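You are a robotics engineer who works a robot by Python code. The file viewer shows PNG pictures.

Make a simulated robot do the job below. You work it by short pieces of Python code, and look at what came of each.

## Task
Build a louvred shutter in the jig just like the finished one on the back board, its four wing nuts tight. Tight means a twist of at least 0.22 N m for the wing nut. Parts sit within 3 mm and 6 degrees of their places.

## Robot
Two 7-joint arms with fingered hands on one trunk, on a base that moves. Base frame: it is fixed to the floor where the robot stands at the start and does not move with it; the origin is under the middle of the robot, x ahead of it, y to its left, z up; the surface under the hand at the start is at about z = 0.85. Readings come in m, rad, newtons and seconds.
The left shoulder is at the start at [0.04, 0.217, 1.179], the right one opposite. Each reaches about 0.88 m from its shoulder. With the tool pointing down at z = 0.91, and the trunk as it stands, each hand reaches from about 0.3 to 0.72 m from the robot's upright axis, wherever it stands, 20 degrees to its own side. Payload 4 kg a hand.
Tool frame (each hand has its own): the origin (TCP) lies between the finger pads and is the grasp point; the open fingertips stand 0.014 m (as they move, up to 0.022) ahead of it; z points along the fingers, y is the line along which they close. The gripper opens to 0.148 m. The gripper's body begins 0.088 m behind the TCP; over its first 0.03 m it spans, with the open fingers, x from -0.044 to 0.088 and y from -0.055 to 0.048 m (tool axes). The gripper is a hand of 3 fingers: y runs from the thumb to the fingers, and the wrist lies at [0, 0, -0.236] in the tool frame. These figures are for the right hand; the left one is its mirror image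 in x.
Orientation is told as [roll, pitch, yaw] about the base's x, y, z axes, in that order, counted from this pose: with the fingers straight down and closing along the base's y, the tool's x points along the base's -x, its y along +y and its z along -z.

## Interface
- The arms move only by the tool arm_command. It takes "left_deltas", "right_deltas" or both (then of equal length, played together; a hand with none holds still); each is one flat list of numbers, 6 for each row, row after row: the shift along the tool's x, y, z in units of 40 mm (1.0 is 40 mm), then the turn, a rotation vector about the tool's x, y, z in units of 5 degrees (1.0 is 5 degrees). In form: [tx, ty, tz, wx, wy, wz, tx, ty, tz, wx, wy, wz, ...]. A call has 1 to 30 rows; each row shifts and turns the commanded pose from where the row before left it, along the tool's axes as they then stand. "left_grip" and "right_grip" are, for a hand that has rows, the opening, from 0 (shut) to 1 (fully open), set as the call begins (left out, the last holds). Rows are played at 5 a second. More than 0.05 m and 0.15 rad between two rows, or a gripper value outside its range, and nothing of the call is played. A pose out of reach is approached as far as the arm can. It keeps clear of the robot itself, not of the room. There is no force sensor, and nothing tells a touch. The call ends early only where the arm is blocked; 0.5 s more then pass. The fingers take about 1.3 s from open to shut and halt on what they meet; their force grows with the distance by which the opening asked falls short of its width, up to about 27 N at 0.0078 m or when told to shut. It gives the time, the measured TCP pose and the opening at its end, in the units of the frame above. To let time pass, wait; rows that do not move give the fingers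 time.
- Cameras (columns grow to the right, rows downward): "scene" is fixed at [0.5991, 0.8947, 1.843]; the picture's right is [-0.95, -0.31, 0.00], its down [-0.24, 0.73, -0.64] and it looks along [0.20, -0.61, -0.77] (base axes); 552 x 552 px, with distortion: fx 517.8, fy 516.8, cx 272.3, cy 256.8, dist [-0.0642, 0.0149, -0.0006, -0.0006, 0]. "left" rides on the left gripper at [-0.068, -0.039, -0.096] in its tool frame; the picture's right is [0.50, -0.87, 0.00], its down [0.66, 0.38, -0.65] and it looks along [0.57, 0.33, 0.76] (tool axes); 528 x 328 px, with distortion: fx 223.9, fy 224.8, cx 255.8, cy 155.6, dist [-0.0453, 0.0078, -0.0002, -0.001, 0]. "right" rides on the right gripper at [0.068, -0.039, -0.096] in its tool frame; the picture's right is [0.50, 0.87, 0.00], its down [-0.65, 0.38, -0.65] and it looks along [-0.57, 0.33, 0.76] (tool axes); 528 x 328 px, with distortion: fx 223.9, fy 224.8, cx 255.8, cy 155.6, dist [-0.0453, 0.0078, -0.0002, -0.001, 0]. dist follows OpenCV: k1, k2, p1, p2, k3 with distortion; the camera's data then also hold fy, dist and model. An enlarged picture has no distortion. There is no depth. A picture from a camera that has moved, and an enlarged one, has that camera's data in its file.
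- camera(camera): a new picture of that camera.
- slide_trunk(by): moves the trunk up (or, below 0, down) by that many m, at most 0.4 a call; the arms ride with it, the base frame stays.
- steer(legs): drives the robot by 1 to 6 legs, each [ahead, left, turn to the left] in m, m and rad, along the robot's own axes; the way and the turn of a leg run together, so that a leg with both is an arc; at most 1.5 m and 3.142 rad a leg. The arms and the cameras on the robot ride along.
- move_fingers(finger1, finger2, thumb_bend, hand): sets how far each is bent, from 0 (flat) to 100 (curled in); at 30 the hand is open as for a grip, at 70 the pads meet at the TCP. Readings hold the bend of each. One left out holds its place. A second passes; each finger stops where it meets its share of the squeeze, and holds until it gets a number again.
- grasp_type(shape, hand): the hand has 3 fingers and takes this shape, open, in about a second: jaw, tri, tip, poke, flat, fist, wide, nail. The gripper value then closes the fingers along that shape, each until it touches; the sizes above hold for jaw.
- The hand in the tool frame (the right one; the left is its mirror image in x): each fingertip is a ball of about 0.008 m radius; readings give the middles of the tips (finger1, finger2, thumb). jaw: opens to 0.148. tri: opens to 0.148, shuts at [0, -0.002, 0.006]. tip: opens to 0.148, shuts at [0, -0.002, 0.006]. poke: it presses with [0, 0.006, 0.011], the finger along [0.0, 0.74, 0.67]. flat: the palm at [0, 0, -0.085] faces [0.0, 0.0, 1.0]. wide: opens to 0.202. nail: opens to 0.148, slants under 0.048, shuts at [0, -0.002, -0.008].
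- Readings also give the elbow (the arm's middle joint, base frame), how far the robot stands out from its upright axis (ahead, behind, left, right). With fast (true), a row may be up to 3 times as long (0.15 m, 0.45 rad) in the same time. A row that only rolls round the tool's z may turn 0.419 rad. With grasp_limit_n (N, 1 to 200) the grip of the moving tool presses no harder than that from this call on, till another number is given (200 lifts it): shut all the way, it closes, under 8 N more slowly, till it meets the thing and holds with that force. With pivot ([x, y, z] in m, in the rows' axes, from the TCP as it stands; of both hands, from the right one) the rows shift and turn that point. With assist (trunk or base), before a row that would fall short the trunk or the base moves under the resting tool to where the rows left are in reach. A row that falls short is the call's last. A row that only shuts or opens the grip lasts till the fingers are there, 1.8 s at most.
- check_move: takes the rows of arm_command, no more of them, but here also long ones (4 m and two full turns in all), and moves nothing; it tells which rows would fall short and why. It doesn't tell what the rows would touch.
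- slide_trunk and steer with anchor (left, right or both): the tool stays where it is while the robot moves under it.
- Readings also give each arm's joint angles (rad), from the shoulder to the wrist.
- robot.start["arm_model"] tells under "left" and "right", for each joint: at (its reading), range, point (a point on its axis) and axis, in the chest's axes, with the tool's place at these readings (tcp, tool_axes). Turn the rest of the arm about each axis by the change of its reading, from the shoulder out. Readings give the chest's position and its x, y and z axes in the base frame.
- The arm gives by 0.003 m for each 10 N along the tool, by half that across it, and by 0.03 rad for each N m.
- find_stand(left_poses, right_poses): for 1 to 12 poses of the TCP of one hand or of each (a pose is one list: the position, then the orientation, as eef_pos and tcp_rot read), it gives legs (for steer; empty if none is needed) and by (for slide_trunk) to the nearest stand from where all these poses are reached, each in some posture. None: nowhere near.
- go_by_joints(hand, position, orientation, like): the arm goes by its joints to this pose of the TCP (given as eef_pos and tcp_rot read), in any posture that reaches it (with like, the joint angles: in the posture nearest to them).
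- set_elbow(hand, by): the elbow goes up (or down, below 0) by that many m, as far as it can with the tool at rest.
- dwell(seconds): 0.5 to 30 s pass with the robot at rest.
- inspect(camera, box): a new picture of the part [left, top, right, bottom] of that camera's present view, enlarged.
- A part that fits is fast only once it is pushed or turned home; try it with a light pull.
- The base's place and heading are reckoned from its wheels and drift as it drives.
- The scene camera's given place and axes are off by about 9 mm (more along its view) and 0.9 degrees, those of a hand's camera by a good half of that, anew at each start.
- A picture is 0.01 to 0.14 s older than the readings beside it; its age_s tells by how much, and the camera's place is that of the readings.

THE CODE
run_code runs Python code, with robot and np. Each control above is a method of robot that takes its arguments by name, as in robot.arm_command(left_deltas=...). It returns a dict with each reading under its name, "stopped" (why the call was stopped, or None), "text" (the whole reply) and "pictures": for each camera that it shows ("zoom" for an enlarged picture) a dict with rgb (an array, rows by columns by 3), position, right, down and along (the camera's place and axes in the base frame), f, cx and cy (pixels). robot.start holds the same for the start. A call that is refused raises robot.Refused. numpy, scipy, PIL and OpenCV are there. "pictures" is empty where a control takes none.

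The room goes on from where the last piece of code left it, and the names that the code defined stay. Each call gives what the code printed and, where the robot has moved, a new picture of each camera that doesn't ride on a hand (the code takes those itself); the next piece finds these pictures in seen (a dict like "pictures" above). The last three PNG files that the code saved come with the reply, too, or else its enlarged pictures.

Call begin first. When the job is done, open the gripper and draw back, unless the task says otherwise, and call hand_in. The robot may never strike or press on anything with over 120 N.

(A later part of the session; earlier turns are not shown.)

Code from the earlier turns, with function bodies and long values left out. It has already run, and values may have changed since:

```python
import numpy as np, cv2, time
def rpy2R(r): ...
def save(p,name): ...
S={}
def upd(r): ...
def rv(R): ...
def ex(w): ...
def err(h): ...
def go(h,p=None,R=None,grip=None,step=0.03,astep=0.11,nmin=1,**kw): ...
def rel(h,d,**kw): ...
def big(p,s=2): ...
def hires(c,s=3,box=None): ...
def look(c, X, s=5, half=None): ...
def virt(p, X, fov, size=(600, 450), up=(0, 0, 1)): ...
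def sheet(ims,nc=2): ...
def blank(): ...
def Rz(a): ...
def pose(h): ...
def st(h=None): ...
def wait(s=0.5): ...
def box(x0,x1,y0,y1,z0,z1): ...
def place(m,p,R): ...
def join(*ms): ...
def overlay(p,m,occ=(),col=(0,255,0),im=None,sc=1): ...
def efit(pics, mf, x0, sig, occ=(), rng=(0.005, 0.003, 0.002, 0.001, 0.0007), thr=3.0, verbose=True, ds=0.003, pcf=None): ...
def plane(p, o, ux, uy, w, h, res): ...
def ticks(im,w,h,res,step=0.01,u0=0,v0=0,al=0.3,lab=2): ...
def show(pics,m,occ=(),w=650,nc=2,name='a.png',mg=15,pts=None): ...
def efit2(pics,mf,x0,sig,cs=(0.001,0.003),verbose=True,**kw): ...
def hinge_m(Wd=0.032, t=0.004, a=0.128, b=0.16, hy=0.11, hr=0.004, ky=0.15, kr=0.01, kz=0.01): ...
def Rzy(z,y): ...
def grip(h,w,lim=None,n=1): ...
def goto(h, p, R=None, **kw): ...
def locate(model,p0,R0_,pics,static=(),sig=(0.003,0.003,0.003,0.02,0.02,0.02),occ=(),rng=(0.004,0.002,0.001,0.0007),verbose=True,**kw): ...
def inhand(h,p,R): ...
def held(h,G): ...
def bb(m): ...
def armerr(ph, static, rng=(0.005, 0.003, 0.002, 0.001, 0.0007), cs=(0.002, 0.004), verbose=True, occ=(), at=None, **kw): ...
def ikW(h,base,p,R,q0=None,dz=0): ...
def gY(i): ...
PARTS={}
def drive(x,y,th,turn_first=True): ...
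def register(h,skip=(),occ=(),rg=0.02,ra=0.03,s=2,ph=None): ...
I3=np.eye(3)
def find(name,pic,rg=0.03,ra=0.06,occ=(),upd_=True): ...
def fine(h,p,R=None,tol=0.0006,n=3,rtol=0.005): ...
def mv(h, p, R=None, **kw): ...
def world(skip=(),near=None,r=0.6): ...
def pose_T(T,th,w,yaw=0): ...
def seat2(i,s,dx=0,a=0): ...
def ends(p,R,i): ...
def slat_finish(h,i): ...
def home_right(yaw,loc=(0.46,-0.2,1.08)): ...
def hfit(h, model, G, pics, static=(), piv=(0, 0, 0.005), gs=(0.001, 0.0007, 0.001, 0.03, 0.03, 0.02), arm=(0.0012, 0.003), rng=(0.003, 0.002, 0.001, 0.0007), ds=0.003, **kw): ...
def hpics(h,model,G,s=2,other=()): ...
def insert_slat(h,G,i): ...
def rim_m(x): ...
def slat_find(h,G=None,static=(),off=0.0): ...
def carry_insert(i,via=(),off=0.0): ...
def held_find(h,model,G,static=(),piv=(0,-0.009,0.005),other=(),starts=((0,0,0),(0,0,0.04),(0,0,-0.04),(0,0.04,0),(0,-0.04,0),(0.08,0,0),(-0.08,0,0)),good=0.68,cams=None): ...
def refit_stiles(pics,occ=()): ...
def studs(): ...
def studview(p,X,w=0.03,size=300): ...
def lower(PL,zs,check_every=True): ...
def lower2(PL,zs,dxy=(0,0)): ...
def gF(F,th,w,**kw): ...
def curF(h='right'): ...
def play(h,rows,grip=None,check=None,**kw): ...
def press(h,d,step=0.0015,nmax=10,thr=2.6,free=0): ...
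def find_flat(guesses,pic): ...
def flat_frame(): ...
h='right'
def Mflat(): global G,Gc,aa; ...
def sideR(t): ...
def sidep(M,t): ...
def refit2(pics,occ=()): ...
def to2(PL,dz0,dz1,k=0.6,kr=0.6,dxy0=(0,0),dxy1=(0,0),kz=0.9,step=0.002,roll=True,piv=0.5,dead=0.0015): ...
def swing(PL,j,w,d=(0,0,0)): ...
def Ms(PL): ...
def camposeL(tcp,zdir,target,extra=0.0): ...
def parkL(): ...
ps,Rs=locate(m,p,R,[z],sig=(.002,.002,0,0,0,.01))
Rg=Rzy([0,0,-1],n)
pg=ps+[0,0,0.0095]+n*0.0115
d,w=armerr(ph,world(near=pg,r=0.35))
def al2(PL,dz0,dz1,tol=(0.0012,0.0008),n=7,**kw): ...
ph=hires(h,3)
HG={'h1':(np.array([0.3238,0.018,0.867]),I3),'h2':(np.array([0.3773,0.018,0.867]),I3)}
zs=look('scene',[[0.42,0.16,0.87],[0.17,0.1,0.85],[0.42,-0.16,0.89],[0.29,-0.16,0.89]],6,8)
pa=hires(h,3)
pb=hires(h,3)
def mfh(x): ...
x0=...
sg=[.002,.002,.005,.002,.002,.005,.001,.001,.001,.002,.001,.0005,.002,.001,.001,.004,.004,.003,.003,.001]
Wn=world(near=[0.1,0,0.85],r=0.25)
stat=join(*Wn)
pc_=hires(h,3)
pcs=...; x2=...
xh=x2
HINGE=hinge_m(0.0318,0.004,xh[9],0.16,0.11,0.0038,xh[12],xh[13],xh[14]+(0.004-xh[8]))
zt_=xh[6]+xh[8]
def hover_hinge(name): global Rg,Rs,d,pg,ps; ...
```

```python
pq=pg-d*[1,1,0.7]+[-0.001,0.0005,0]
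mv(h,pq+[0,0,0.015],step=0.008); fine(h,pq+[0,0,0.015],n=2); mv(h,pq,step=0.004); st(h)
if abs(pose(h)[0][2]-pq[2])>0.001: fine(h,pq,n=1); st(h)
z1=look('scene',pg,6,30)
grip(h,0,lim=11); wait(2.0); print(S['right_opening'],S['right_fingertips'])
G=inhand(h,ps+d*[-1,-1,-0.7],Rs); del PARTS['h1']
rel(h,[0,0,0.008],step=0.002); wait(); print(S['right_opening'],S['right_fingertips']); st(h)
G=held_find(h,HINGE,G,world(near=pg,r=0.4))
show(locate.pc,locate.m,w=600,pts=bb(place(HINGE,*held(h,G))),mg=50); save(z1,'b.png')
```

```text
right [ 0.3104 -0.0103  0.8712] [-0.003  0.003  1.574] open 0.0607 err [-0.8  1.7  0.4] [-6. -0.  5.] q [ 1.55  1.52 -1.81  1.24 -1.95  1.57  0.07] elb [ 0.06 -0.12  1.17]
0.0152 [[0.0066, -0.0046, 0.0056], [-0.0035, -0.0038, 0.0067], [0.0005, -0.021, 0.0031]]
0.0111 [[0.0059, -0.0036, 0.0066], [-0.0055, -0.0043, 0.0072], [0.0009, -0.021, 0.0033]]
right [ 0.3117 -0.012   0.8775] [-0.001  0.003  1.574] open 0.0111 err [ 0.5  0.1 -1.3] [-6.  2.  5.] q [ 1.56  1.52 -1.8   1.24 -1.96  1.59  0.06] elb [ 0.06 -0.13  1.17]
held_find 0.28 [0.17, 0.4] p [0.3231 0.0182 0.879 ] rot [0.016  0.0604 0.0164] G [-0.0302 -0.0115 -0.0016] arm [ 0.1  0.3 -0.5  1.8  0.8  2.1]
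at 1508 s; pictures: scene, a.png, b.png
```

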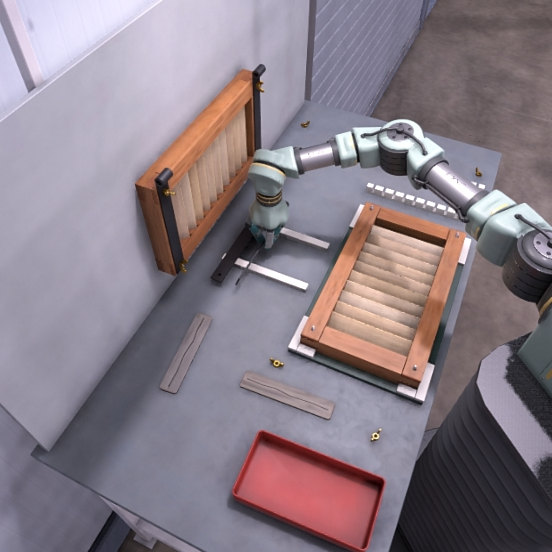

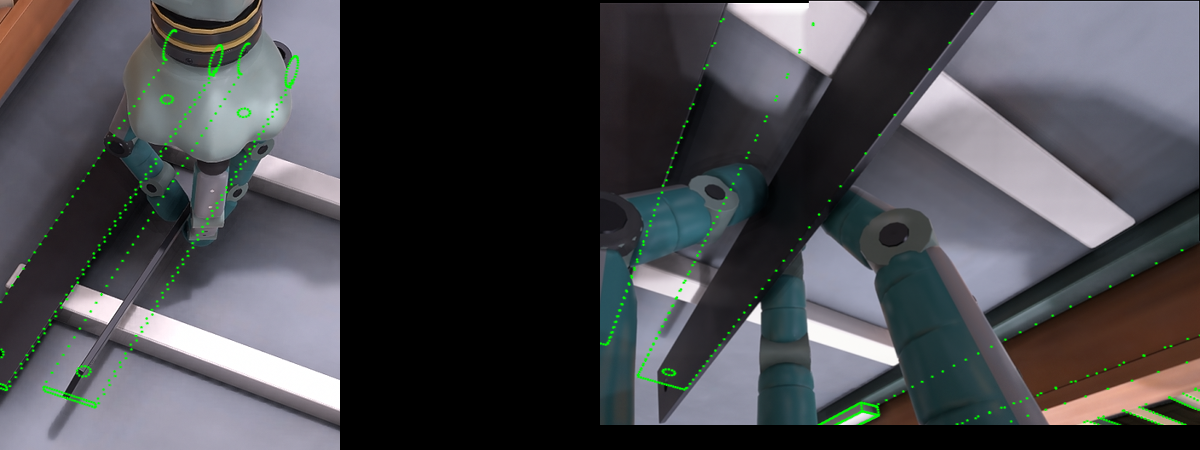

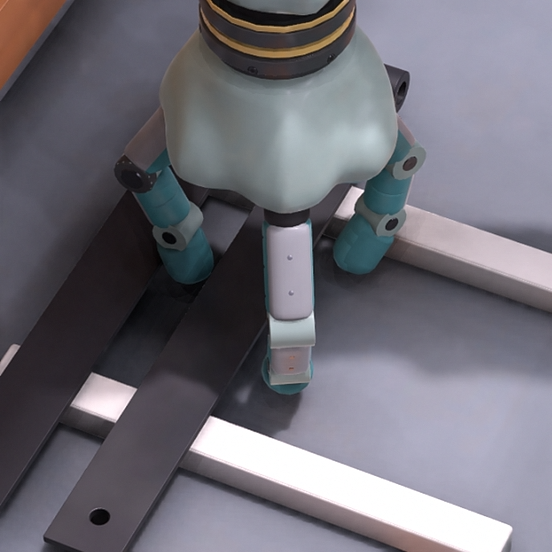

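```python
Wl=world(near=pg,r=0.4)
pics=[look('scene',bb(place(HINGE,ps,Rs)),6,25),hires(h,3)]
pt,Rt=pose(h); out=[]
for th in(0.9,1.1,1.3):
    for dx in(-0.002,0.002):
        p0=np.array([pt[0]+0.0125+dx,ps[1],0.879]);R0h=ex([0,th,0])
        p1,R1=hfit(h,HINGE,inhand(h,p0,R0h),pics,Wl,(0,-0.012,0.005),(0.003,0.003,0.004,0.15,0.05,0.05),rng=(0.008,0.005,0.003,0.0015,0.001),ds=0.004,thr=1.5)
        print(th,dx,hfit.q,p1,rv(R1)); out.append((np.mean(hfit.q),p1,R1,locate.pc,locate.m))
b_=max(out,key=lambda o:o[0]); show(b_[3],b_[4],w=750,pts=bb(place(HINGE,b_[1],b_[2])),mg=50); save(big(pics[1],0.8),'b.png')
```

```text
0.9 -0.002 [0.57, 0.54] [0.3174 0.0149 0.8864] [0.0575 1.1768 0.0412]
0.9 0.002 [0.57, 0.21] [0.3214 0.0183 0.8775] [-0.0066  1.1809 -0.0432]
1.1 -0.002 [0.56, 0.83] [0.3176 0.0163 0.8859] [0.043  1.2194 0.0289]
1.1 0.002 [0.52, 0.25] [0.3212 0.0194 0.8788] [-0.008   1.1903 -0.04  ]
1.3 -0.002 [0.55, 0.83] [0.3176 0.0163 0.8859] [0.0431 1.2195 0.0289]
1.3 0.002 [0.41, 0.26] [0.3308 0.0177 0.8648] [0.0363 1.189  0.0251]
at 1508 s; pictures: a.png, b.png
```

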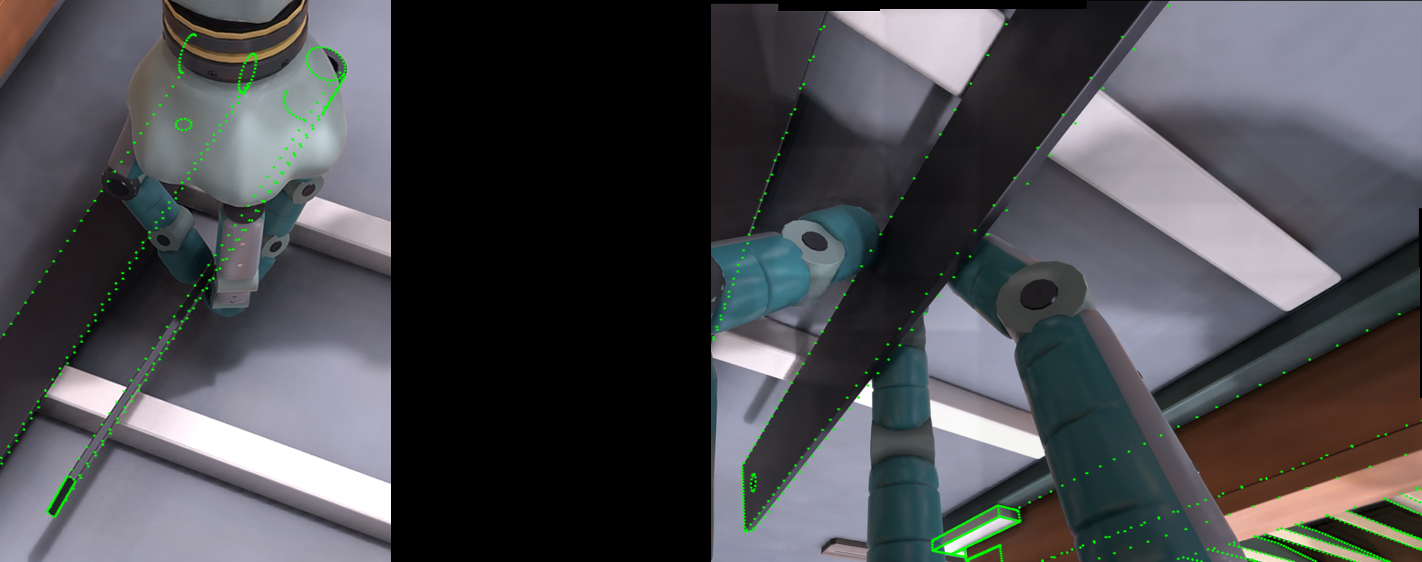

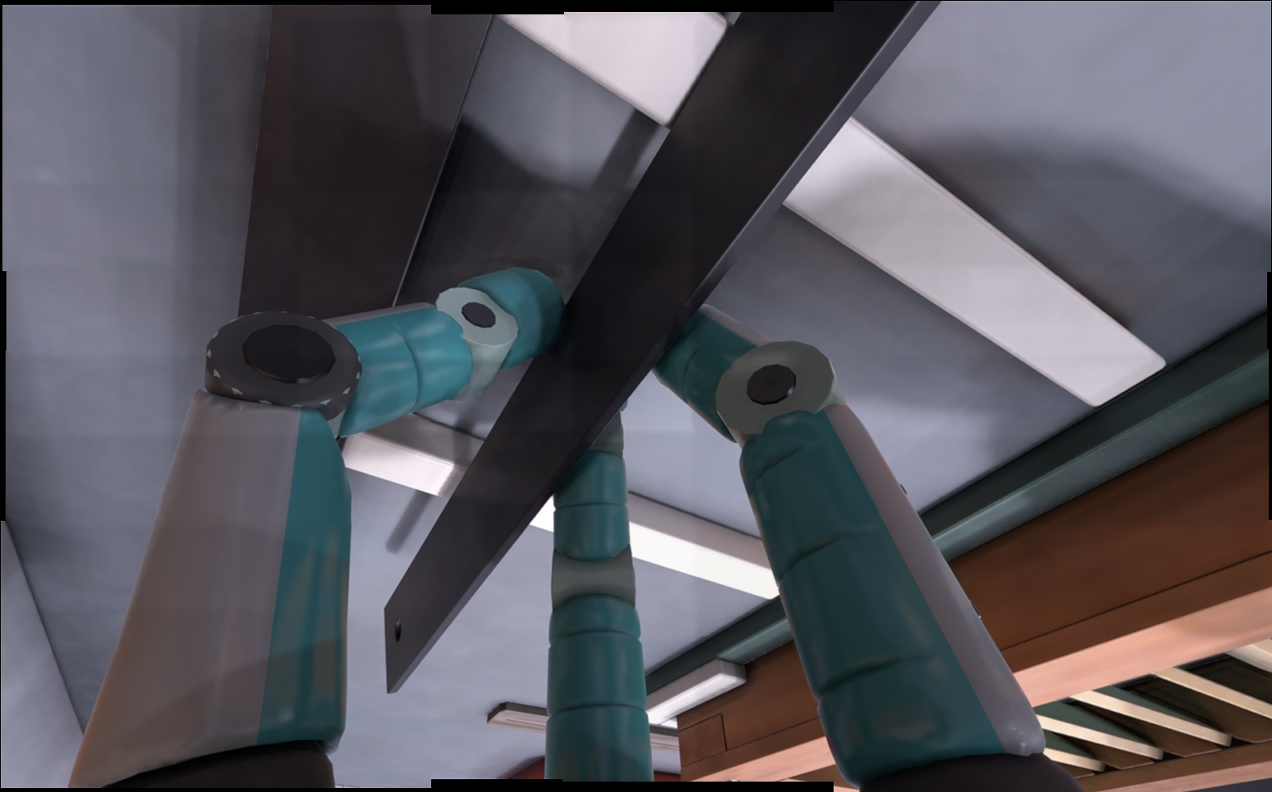

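```python
Gh=inhand(h,b_[1],b_[2])
rel(h,[0,0,0.004],step=0.002,check=False); rel(h,[-0.045,0,0],step=0.005); wait()
pics=[look('scene',bb(place(HINGE,*held(h,Gh))),6,25),hires(h,2)]
p1,R1=hfit(h,HINGE,Gh,pics,Wl,(0,-0.012,0.005),(0.002,0.002,0.003,0.1,0.05,0.03),rng=(0.006,0.003,0.0015,0.001),ds=0.004,thr=1.5); print(hfit.q,p1,rv(R1)); Gh=inhand(h,p1,R1)
ed=[p1+R1@[0.0159,y,0] for y in(-0.087,0.053)]; print(ed)
dz=0.865-max(e[2] for e in ed); print(dz)
show(locate.pc,locate.m,w=650,pts=bb(place(HINGE,p1,R1)),mg=50)
```

```text
[0.53, 0.76] [0.2719 0.0149 0.8904] [0.0625 1.2433 0.0936]
[array([ 0.2802, -0.0699,  0.8669]), array([0.275 , 0.0693, 0.8807])]
-0.015662619642457187
at 1511 s; pictures: scene, a.png
```

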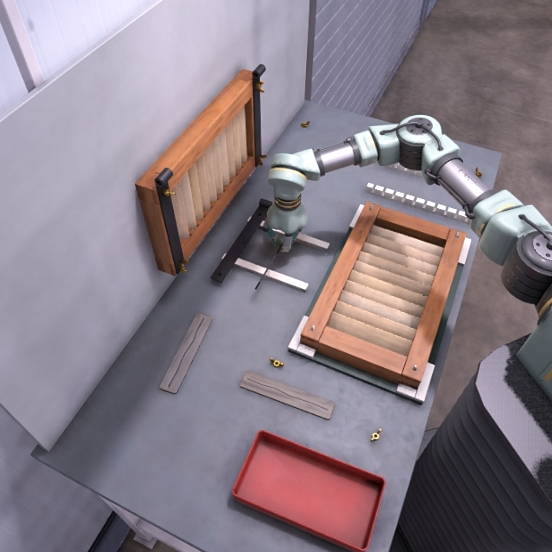

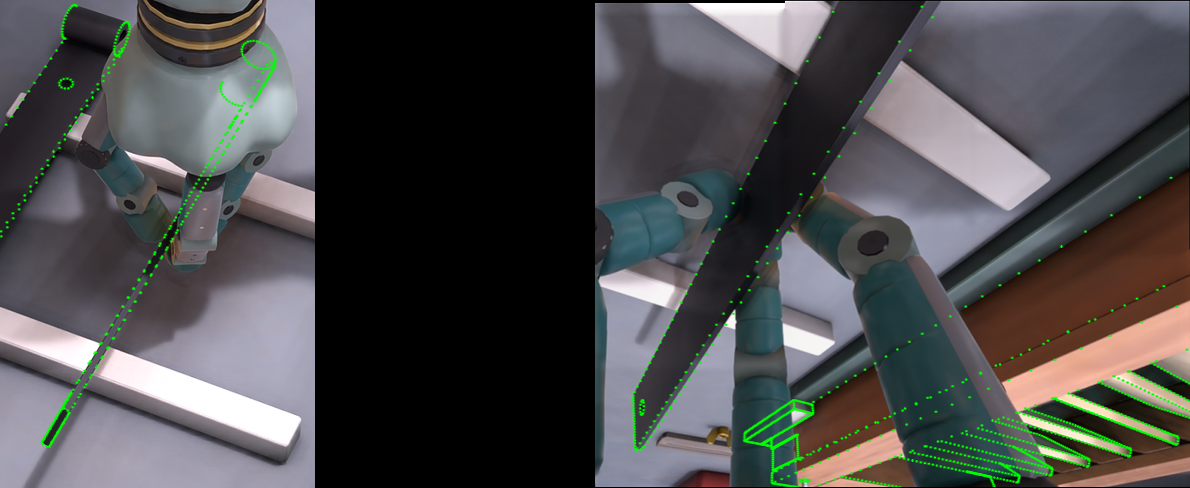

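```python
rel(h,[0,0,-0.0065],step=0.002,check=False); st(h)
X0=pose(h)[0][0]+0.022   # thumb's place
z0=look('scene',pose(h)[0],6,45)
ims=[z0['rgb']]
for w in (0.02,0.03,0.042,0.056,0.072):
    r=w/2+0.008; dx=(X0+0.002-r)-pose(h)[0][0]
    rel(h,[dx,0,0],grip=w/0.148,step=0.004,check=False); wait()
    ims.append(look('scene',pose(h)[0],6,45)['rgb'])
save(sheet([i[:500,:500] for i in ims],3),'a.png')
```

```text
right [ 0.266  -0.0118  0.8774] [-0.003  0.003  1.574] open 0.0111 err [-0.2  0.3  1.1] [-6. -0.  5.] q [ 1.56  1.65 -1.78  1.49 -2.04  1.61  0.2 ] elb [ 0.03 -0.16  1.17]
at 1521 s; pictures: scene, a.png
```

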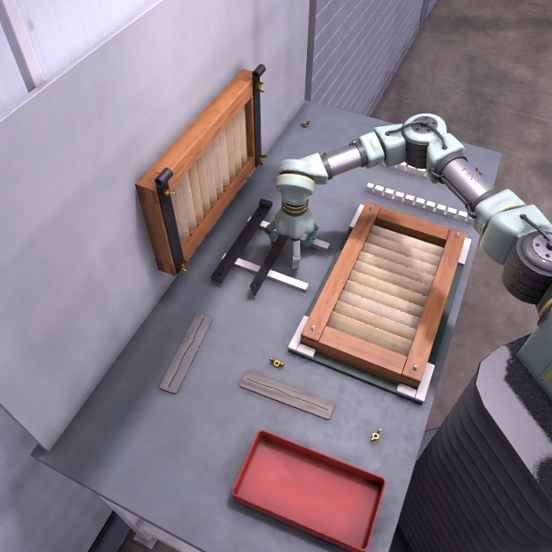

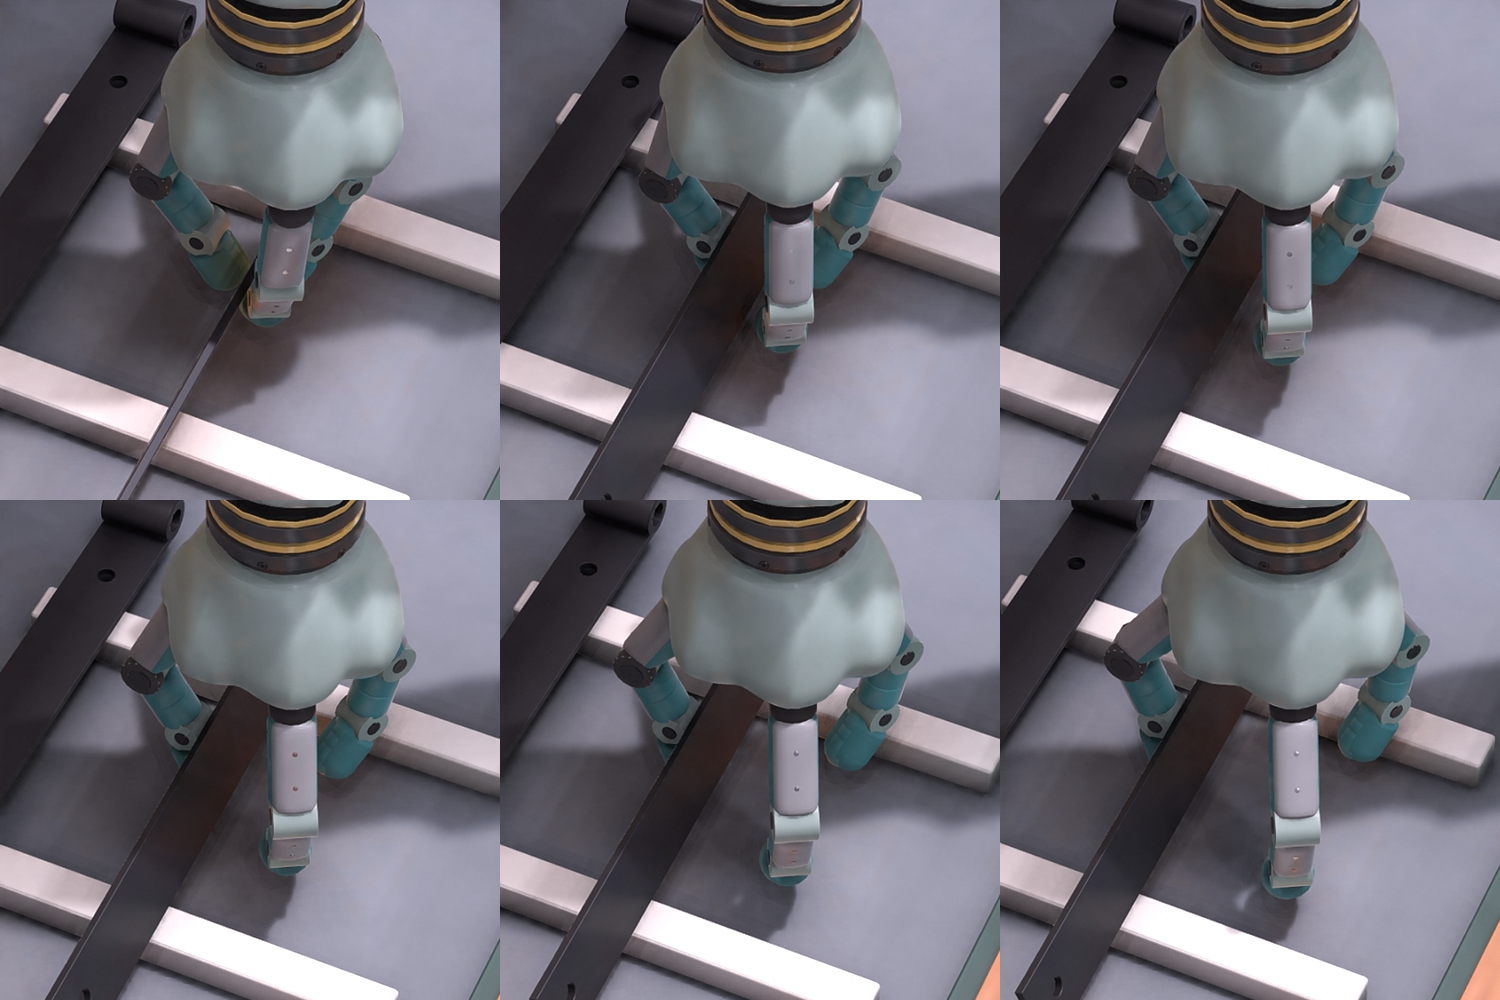

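```python
st(h); pt,Rt=pose(h); print(pt+np.array(S['right_fingertips'])@Rt.T)
pics=[look('scene',[[0.28,0.16,0.87],[0.28,-0.15,0.9]],6,35),hires(h,3)]
out=[]
for th in(1.8,2.0,2.2):
    for X in(0.272,0.278):
        R0h=ex([0,th,0]);p0=np.array([X,0.015,0.865])-R0h@[0.0159,0,0.004]
        p1,R1=locate(HINGE,p0,R0h,pics,Wl,sig=(0.003,0.003,0.002,0.03,0.12,0.03),rng=(0.008,0.005,0.003,0.0015,0.001),ds=0.004,thr=1.5,verbose=False)
        o=efit.own(len(HINGE[0]));print(th,X,o,p1,rv(R1)); out.append((sum(b/max(a,1) for a,b in o),p1,R1,locate.pc,locate.m))
b_=max(out,key=lambda o:o[0]); show(b_[3],b_[4],w=750,pts=bb(place(HINGE,b_[1],b_[2])),mg=50)
p1,R1=b_[1:3]; print([p1+R1@[x,-0.027,z] for x in(0.0159,-0.0159) for z in(0,0.004)])
```

```text
right [ 0.2473 -0.0116  0.8749] [-0.003  0.003  1.574] open 0.0713 err [-0.5  0.5 -1.4] [-6. -0.  5.] q [ 1.55  1.69 -1.77  1.58 -2.05  1.61  0.25] elb [ 0.02 -0.17  1.17]
[[ 0.2254 -0.0483  0.8693]
 [ 0.2254  0.0262  0.8679]
 [ 0.2907 -0.0113  0.8693]]
1.8 0.272 [(162, 38), (109, 29)] [0.2754 0.019  0.883 ] [0.0377 1.7003 0.0133]
1.8 0.278 [(161, 108), (101, 81)] [0.2815 0.017  0.8824] [-0.0216  1.9394  0.0111]
2.0 0.272 [(160, 99), (101, 82)] [0.2816 0.0171 0.882 ] [-0.0203  1.9416  0.0152]
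2.0 0.278 [(161, 100), (101, 81)] [0.2816 0.0171 0.8819] [-0.0199  1.9415  0.0158]
2.2 0.272 [(160, 102), (101, 82)] [0.2816 0.0171 0.8818] [-0.0199  1.9429  0.0165]
2.2 0.278 [(158, 75), (96, 65)] [0.2834 0.0167 0.8813] [-0.02    2.0685  0.0183]
[array([ 0.2763, -0.0101,  0.8676]), array([ 0.28  , -0.0101,  0.8662]), array([ 0.2877, -0.0098,  0.8973]), array([ 0.2915, -0.0098,  0.8959])]
at 1521 s; pictures: a.png
```

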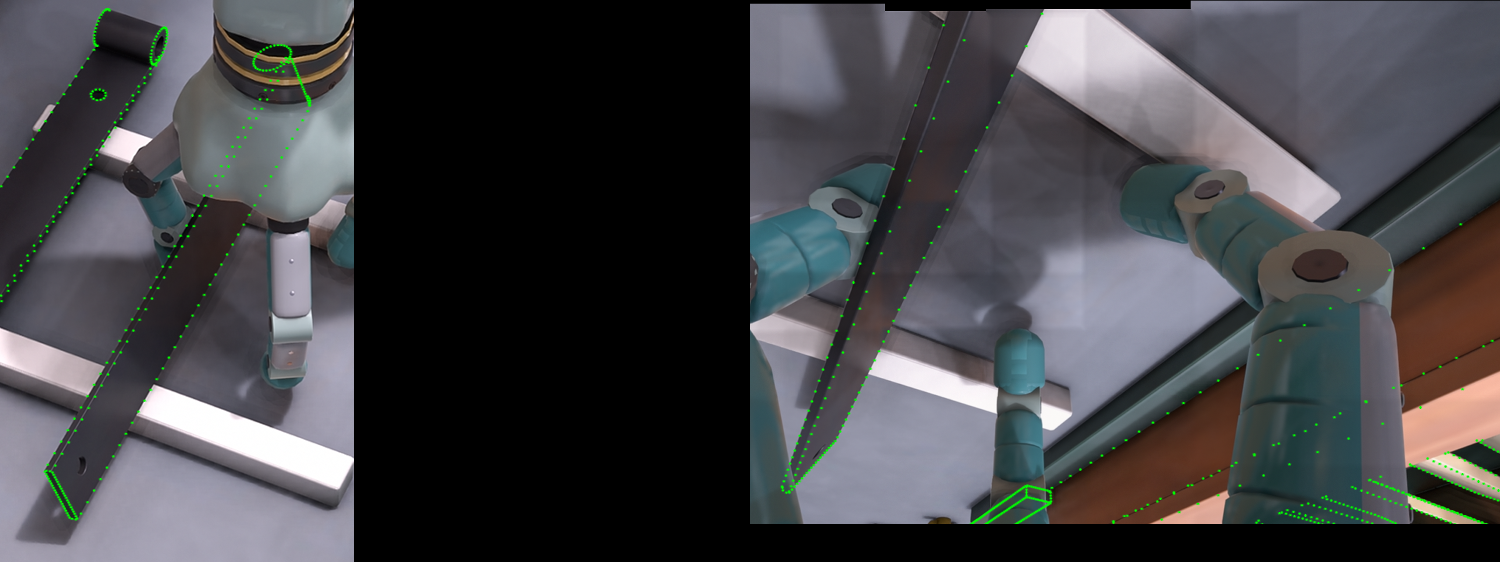

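```python
for w in (0.06,0.048,0.038):
    rel(h,[0.0055,0,0],step=0.003,check=False); grip(h,w)
st(h); pt,Rt=pose(h); print(pt+np.array(S['right_fingertips'])@Rt.T)
ims=[look('scene',[0.27,0.03,0.88],6,45)['rgb']]
rel(h,[-0.002,0,0.017],step=0.003,check=False); ims.append(look('scene',[0.27,0.03,0.88],6,45)['rgb'])
rel(h,[-0.008,0,0.0],step=0.002,check=False); ims.append(look('scene',[0.27,0.03,0.88],6,45)['rgb'])
rel(h,[-0.008,0,0.0],step=0.002,check=False); ims.append(look('scene',[0.27,0.03,0.88],6,45)['rgb'])
st(h)
save(sheet([i[:500,:500] for i in ims],4),'a.png'); save(hires(h,1),'b.png')
```

```text
right [ 0.2633 -0.0118  0.8769] [-0.003  0.003  1.574] open 0.039 err [-1.1  0.3  0.6] [-6. -0.  5.] q [ 1.54  1.65 -1.76  1.5  -2.04  1.61  0.2 ] elb [ 0.03 -0.16  1.17]
[[ 0.2501 -0.0267  0.8738]
 [ 0.2499  0.0029  0.8742]
 [ 0.2924 -0.0118  0.8706]]
right [ 0.2469 -0.0119  0.892 ] [-0.003  0.003  1.574] open 0.0375 err [ 0.6  0.1 -1.3] [-6. -0.  5.] q [ 1.54  1.7  -1.71  1.6  -2.08  1.68  0.22] elb [ 0.02 -0.18  1.18]
at 1532 s; pictures: scene, a.png, b.png
```

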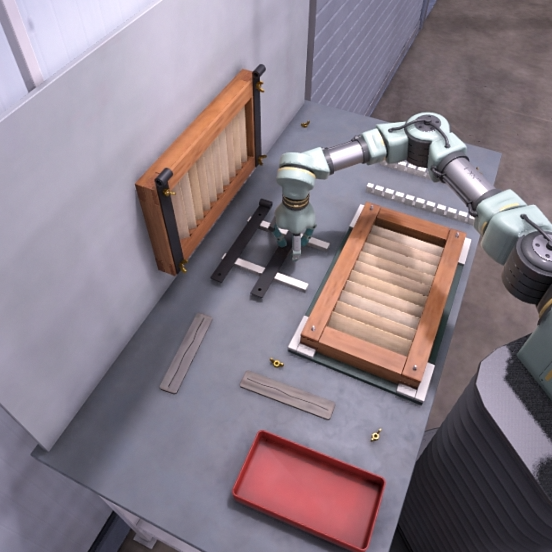

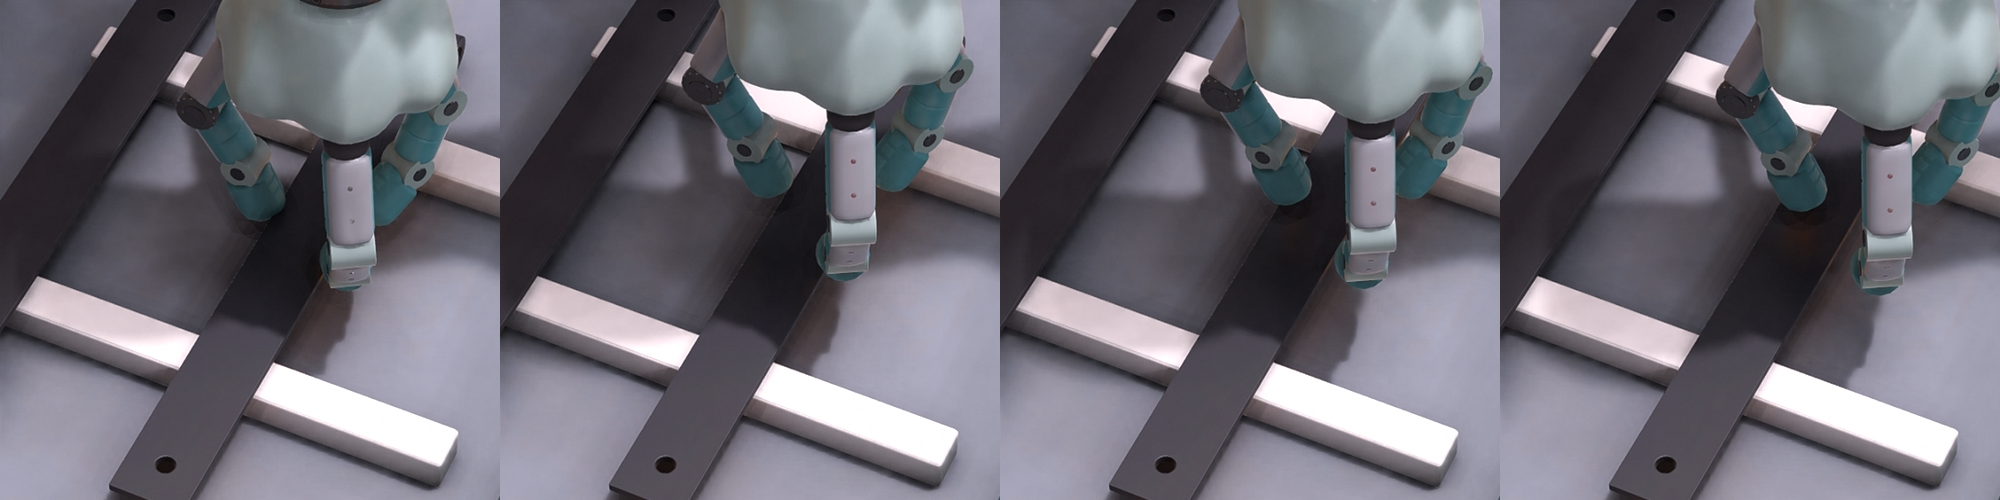

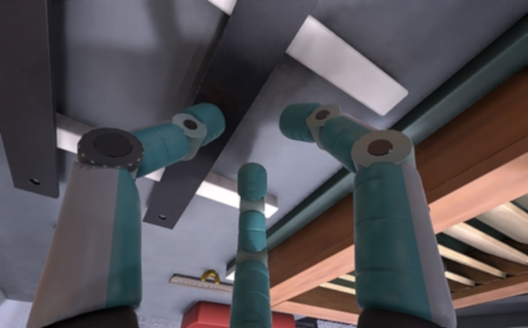

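```python
rel(h,[0,0,0.03],step=0.01); go(h,[0.2,-0.12,0.99],[0,0,0.7],step=0.02,grip=0.1/0.148); wait()
zs=look('scene',[[0.42,0.16,0.87],[0.17,0.1,0.85],[0.42,-0.16,0.89],[0.2,-0.16,0.89]],6,8); pa=hires(h,2)
PARTS['h1']=(HINGE,np.array([0.263,0.017,0.8657]),I3)
p1,R1=find('h1',zs,rg=0.014,ra=0.06)
Wl=world(skip=['h1'],near=p1,r=0.4)
p1,R1=locate(HINGE,p1,R1,[zs,pa],Wl,sig=(0.001,0.001,0.001,0.005,0.02,0.005),thr=1.5); PARTS['h1']=(HINGE,p1,R1)
show(locate.pc,locate.m,w=650,pts=bb(place(HINGE,p1,R1)),mg=50)
upd(robot.grasp_type(shape='nail',hand='right'))
ims=[]
for w in(0.05,0.036,0.02):
    grip(h,w); wait(); print(S['right_opening'],S['right_fingertips'])
    ph=hires(h,3); pt,Rt=pose(h)
    a=np.radians(30);rd=np.array([np.cos(a),np.sin(a),0]);nd=np.array([np.sin(a),-np.cos(a),0])
    ims.append(ticks(plane(ph,pt+Rt@(rd*0.035+nd*0.008+[0,0,-0.01]),Rt@rd,-Rt[:,2],0.07,0.06,0.00014),0.07,0.06,0.00014,u0=0.035,v0=0.01,lab=1))
    ims.append(virt(look('scene',pt,6,30),pt,0.11,(500,429))['rgb'])
save(sheet(ims[0::2]+ims[1::2],3),'b.png')
```

```text
loc [0.2714 0.017  0.8657] rot [ 0.     0.    -0.002] d [ 0.4  0.   0.   0.   0.  -2. ] sd [0.1 0.2 0.  0.  0.  1. ] [(192, 133)] []
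h1 score 8.39 7.58
loc [0.2714 0.017  0.8657] rot [-0.001   0.0045 -0.0024] d [-0.  -0.   0.  -1.   4.6 -0.3] sd [ 0.1  0.2  0.3  1.9 10.2  1.1] [(425, 317), (1436, 734)] [[0.7, 1.3, 0.0]]
0.0498 [[0.0277, 0.0163, -0.0069], [-0.028, 0.0156, -0.0065], [0.0001, -0.0331, -0.0074]]
0.0359 [[0.0226, 0.0136, -0.0081], [-0.0214, 0.013, -0.0083], [-0.0002, -0.0256, -0.0081]]
0.0204 [[0.0165, 0.0093, -0.0073], [-0.0161, 0.0088, -0.0077], [0.0, -0.0173, -0.0072]]
at 1543 s; pictures: scene, a.png, b.png
```

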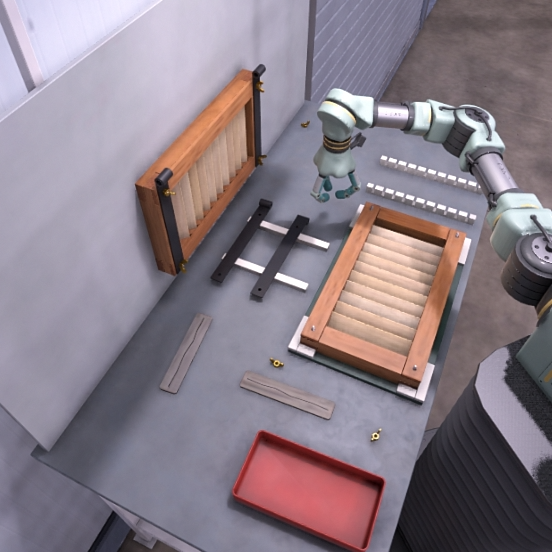

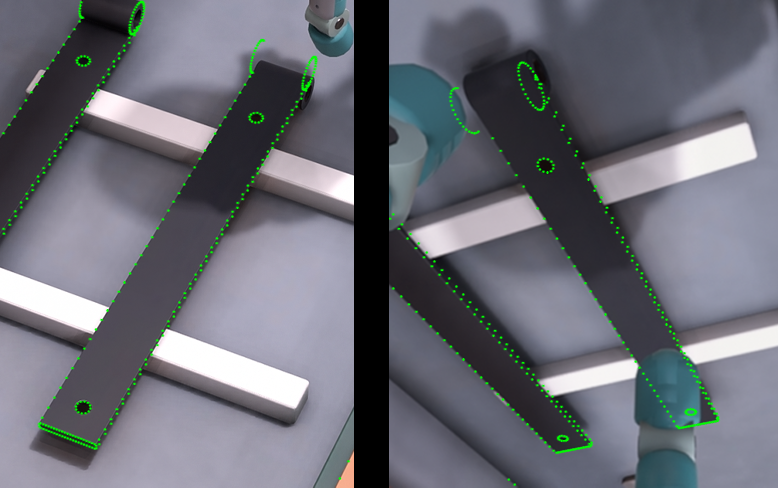

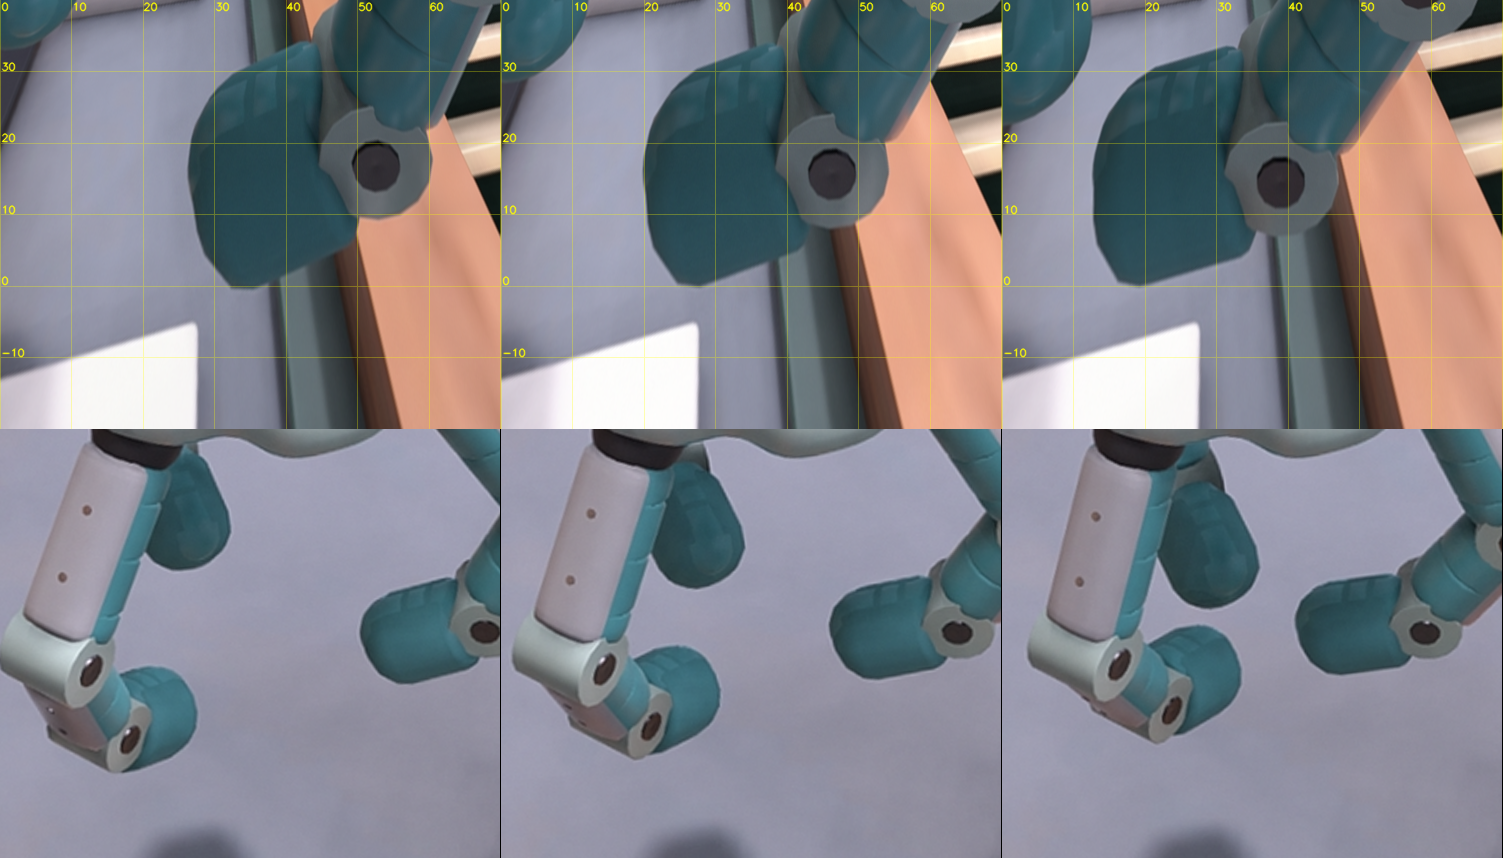

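```python
upd(robot.grasp_type(shape='jaw',hand='right')); grip(h,0.06)
def tiltY(a,yaw): return ex([0,-a,0])@rpy2R([0,0,yaw])
for base in [(-0.43,0.2,0.83),(-0.43,0.1,0.83),(-0.43,0.0,0.83),(-0.43,-0.1,0.9),(-0.44,0.0,0.5)]:
    print(base); q0=[1.6,1.2,-1.8,1.4,-2.0,1.6,-2.6]
    for a in (0,0.3,0.6,0.9):
        o=ikW('right',base,np.array([0.27,-0.015,0.875]),tiltY(a,4.712),q0); q0=o[0]
        print('   ',a,[np.round(x,2).tolist() for x in o])
blank()
```

```text
(-0.43, 0.2, 0.83)
    0 [[0.73, 1.62, -1.03, 1.44, -1.94, 1.53, -2.94], 0.0, [0.04, -0.15, 1.19]]
    0.3 [[0.68, 1.78, -1.15, 1.76, -2.05, 1.06, -2.44], 0.0, [0.01, -0.18, 1.23]]
    0.6 [[0.7, 1.84, -1.34, 1.99, -2.64, 0.88, -1.81], 0.0, [-0.0, -0.19, 1.24]]
    0.9 [[2.38, 2.21, -2.43, 2.06, -2.8, 1.21, -2.6], 0.09, [-0.1, -0.21, 1.02]]
(-0.43, 0.1, 0.83)
    0 [[1.6, 1.44, -1.84, 1.49, -2.02, 1.59, -2.74], 0.0, [0.07, -0.2, 1.17]]
    0.3 [[1.58, 1.56, -1.84, 1.81, -2.32, 1.4, -2.36], 0.0, [0.05, -0.24, 1.17]]
    0.6 [[1.51, 1.61, -1.9, 2.04, -2.77, 1.33, -1.97], 0.0, [0.04, -0.26, 1.17]]
    0.9 [[0.29, 1.71, -0.81, 2.05, -2.8, 1.07, -1.74], 0.07, [0.03, -0.25, 1.21]]
(-0.43, 0.0, 0.83)
    0 [[1.58, 1.23, -1.82, 1.44, -2.01, 1.59, -2.58], 0.0, [0.11, -0.23, 1.17]]
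    0.3 [[1.58, 1.32, -1.84, 1.76, -2.35, 1.47, -2.2], 0.0, [0.09, -0.26, 1.17]]
    0.6 [[1.53, 1.35, -1.91, 1.99, -2.8, 1.49, -1.86], 0.0, [0.09, -0.27, 1.17]]
    0.9 [[1.97, 1.18, -2.51, 1.96, -2.8, 1.38, -1.58], 0.06, [0.1, -0.23, 1.22]]
(-0.43, -0.1, 0.9)
    0 [[1.56, 1.1, -1.8, 1.34, -2.0, 1.6, -2.48], 0.0, [0.13, -0.25, 1.17]]
    0.3 [[1.58, 1.17, -1.86, 1.67, -2.34, 1.5, -2.09], 0.0, [0.12, -0.27, 1.17]]
    0.6 [[1.57, 1.17, -1.95, 1.89, -2.77, 1.57, -1.77], 0.0, [0.12, -0.28, 1.17]]
    0.9 [[1.88, 0.94, -2.51, 1.89, -2.8, 1.49, -1.38], 0.04, [0.13, -0.2, 1.23]]
(-0.44, 0.0, 0.5)
    0 [[1.55, 0.65, -1.81, 0.99, -1.93, 1.62, -2.79], 0.0, [0.06, -0.2, 1.17]]
    0.3 [[1.57, 0.78, -1.84, 1.42, -2.22, 1.41, -2.32], 0.0, [0.06, -0.24, 1.17]]
    0.6 [[1.57, 0.83, -1.93, 1.68, -2.65, 1.37, -1.91], 0.0, [0.05, -0.26, 1.17]]
    0.9 [[1.83, 0.61, -2.51, 1.76, -2.8, 1.23, -1.31], 0.02, [0.06, -0.2, 1.24]]
at 1546 s; pictures: scene, z.png
```

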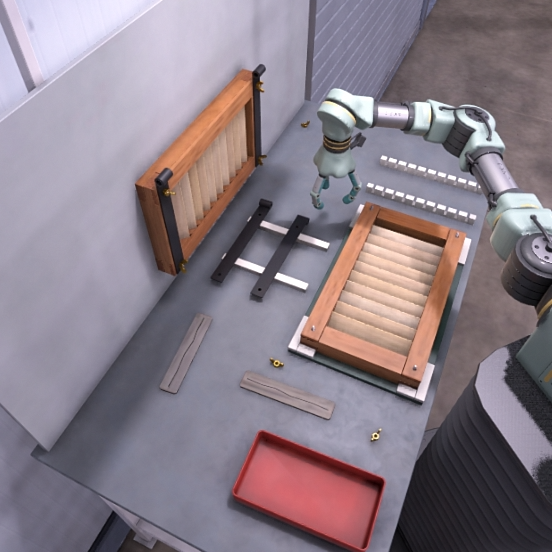

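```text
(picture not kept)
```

```python
_,ps,Rs=PARTS['h1']; del PARTS['h1']
Rg=tiltY(0.08,np.pi/2); pg=np.array([0.2714-0.0115,-0.013,0.8705])
go(h,pg+[0,0,0.06],Rg,step=0.02,grip=0.0615/0.148); goto(h,pg+[0,0,0.02],Rg,step=0.01); mv(h,pg,step=0.004); st(h)
pt,Rt=pose(h); print(pt+np.array(S['right_fingertips'])@Rt.T)
grip(h,0,lim=9); wait(1.5); print(S['right_opening'],S['right_fingertips'],S['right_bend'])
Wl=world(near=pg,r=0.4)
def hinge_state(ths,Xs,Y=0.017):
    pics=[look('scene',[[0.28,0.18,0.87],[0.28,-0.15,0.9]],6,35),hires(h,2)];out=[]
    for th in ths:
        for X in Xs:
            R0h=ex([0,th,0]);V=bb(box(-0.0159,0.0159,0,0,0,0.004))@R0h.T;p0=np.array([X,Y,0.8657])-V[V[:,2].argmin()]
            p1,R1=locate(HINGE,p0,R0h,pics,Wl,sig=(0.003,0.003,0.002,0.03,0.12,0.03),rng=(0.008,0.005,0.003,0.0015,0.001),ds=0.004,thr=1.5,verbose=False)
            o=efit.own(len(HINGE[0])); out.append((sum(b/max(a,1) for a,b in o),p1,R1,locate.pc,locate.m,o))
    b_=max(out,key=lambda o:o[0]); show(b_[3],b_[4],w=650,pts=bb(place(HINGE,b_[1],b_[2])),mg=50)
    p1,R1=b_[1:3]; print(b_[5],p1,rv(R1),[(p1+R1@[x,-0.027,0.002]).round(4).tolist() for x in(0.0159,-0.0159)]); return p1,R1
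p1,R1=hinge_state((np.pi+1.0,np.pi+1.25),(0.270,0.275))
```

```text
right [ 0.2587 -0.0151  0.8721] [-0.078 -0.003  1.569] open 0.0624 err [-2.  -1.2  0.2] [ 3.  2. -2.] q [ 1.43  1.7  -1.66  1.61 -2.06  1.53  0.3 ] elb [ 0.02 -0.17  1.17]
[[ 0.2405 -0.048   0.8644]
 [ 0.2401  0.019   0.8653]
 [ 0.2983 -0.0157  0.8708]]
0.0377 [[0.0133, 0.0087, 0.0044], [-0.012, 0.0091, 0.0037], [-0.0003, -0.0336, 0.0064]] [67.0, 67.0, 56.0]
[(156, 47), (95, 74)] [0.2742 0.0136 0.87  ] [ 0.0001 -2.817   0.0662] [[0.2587, -0.0133, 0.8744], [0.2889, -0.0135, 0.8643]]
at 1557 s; pictures: scene, a.png
```

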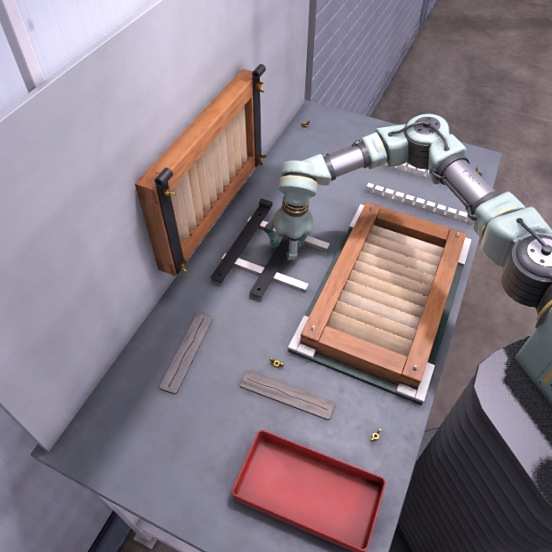

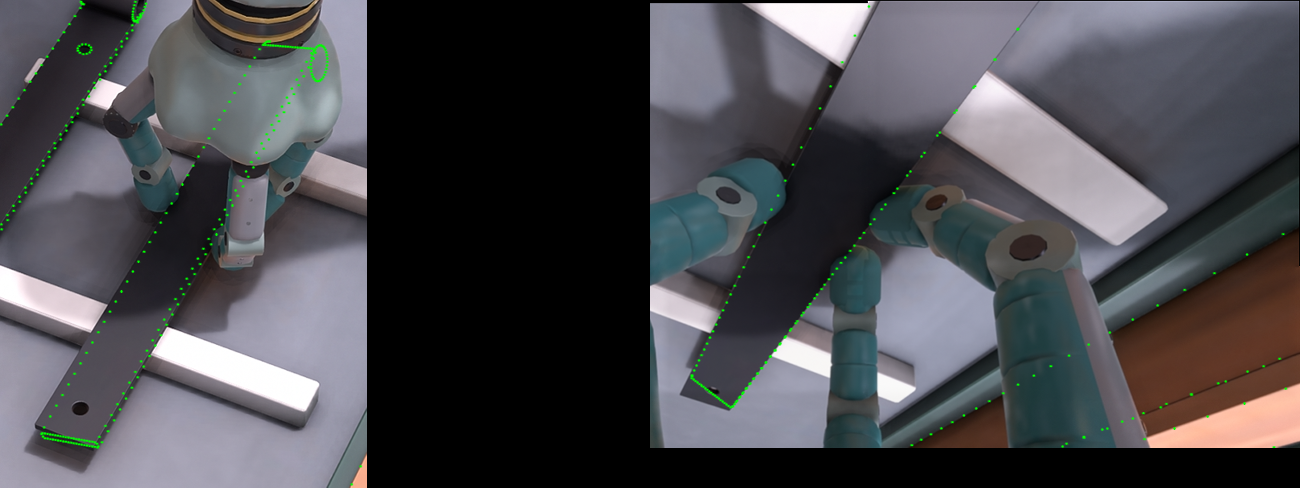

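```python
R0h=ex([0,np.pi,0]); p0=np.array([0.2735,0.017,0.8697])
G=inhand(h,p0,R0h)
def hm(G,gs=(0.002,0.002,0.002,0.08,0.04,0.03),rng=(0.006,0.003,0.0015,0.001)):
    pics=[look('scene',bb(place(HINGE,*held(h,G))),6,25),hires(h,2)]
    p1,R1=hfit(h,HINGE,G,pics,Wl,(0,-0.01,0.005),gs,rng=rng,ds=0.003,thr=1.5); G=inhand(h,p1,R1)
    print(hfit.q,p1,'rot',rv(R1@R0h.T),'G',G[0],S['right_fingertips'],S['right_opening']); return G
G=hm(G)
rel(h,[0,0,0.006],step=0.002,check=False); wait(1.0); G=hm(G); print(err(h))
wait(2.0); G=hm(G)
show(locate.pc,locate.m,w=650,pts=bb(place(HINGE,*held(h,G))),mg=50)
```

```text
[0.6, 0.98] [0.2734 0.0169 0.8688] rot [ 0.0067  0.0002 -0.0065] G [-0.0319 -0.0145  0.0046] [[0.0133, 0.0087, 0.0044], [-0.012, 0.0091, 0.0037], [-0.0003, -0.0336, 0.0064]] 0.0377
[0.54, 0.92] [0.2747 0.0161 0.8695] rot [0.0026 0.0032 0.0007] G [-0.0304 -0.0132  0.0123] [[0.0075, 0.0071, 0.0032], [-0.0062, 0.0069, 0.002], [0.0001, -0.0277, 0.0046]] 0.031
(array([-0.2191, -0.3624,  2.69  ]), array([ 1.    , -0.0015, -2.9448]))
[0.59, 0.91] [0.2748 0.016  0.8691] rot [0.0058 0.002  0.0005] G [-0.0303 -0.0133  0.0127] [[0.0075, 0.0071, 0.0032], [-0.0062, 0.0069, 0.002], [0.0001, -0.0277, 0.0046]] 0.031
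at 1561 s; pictures: scene, a.png
```

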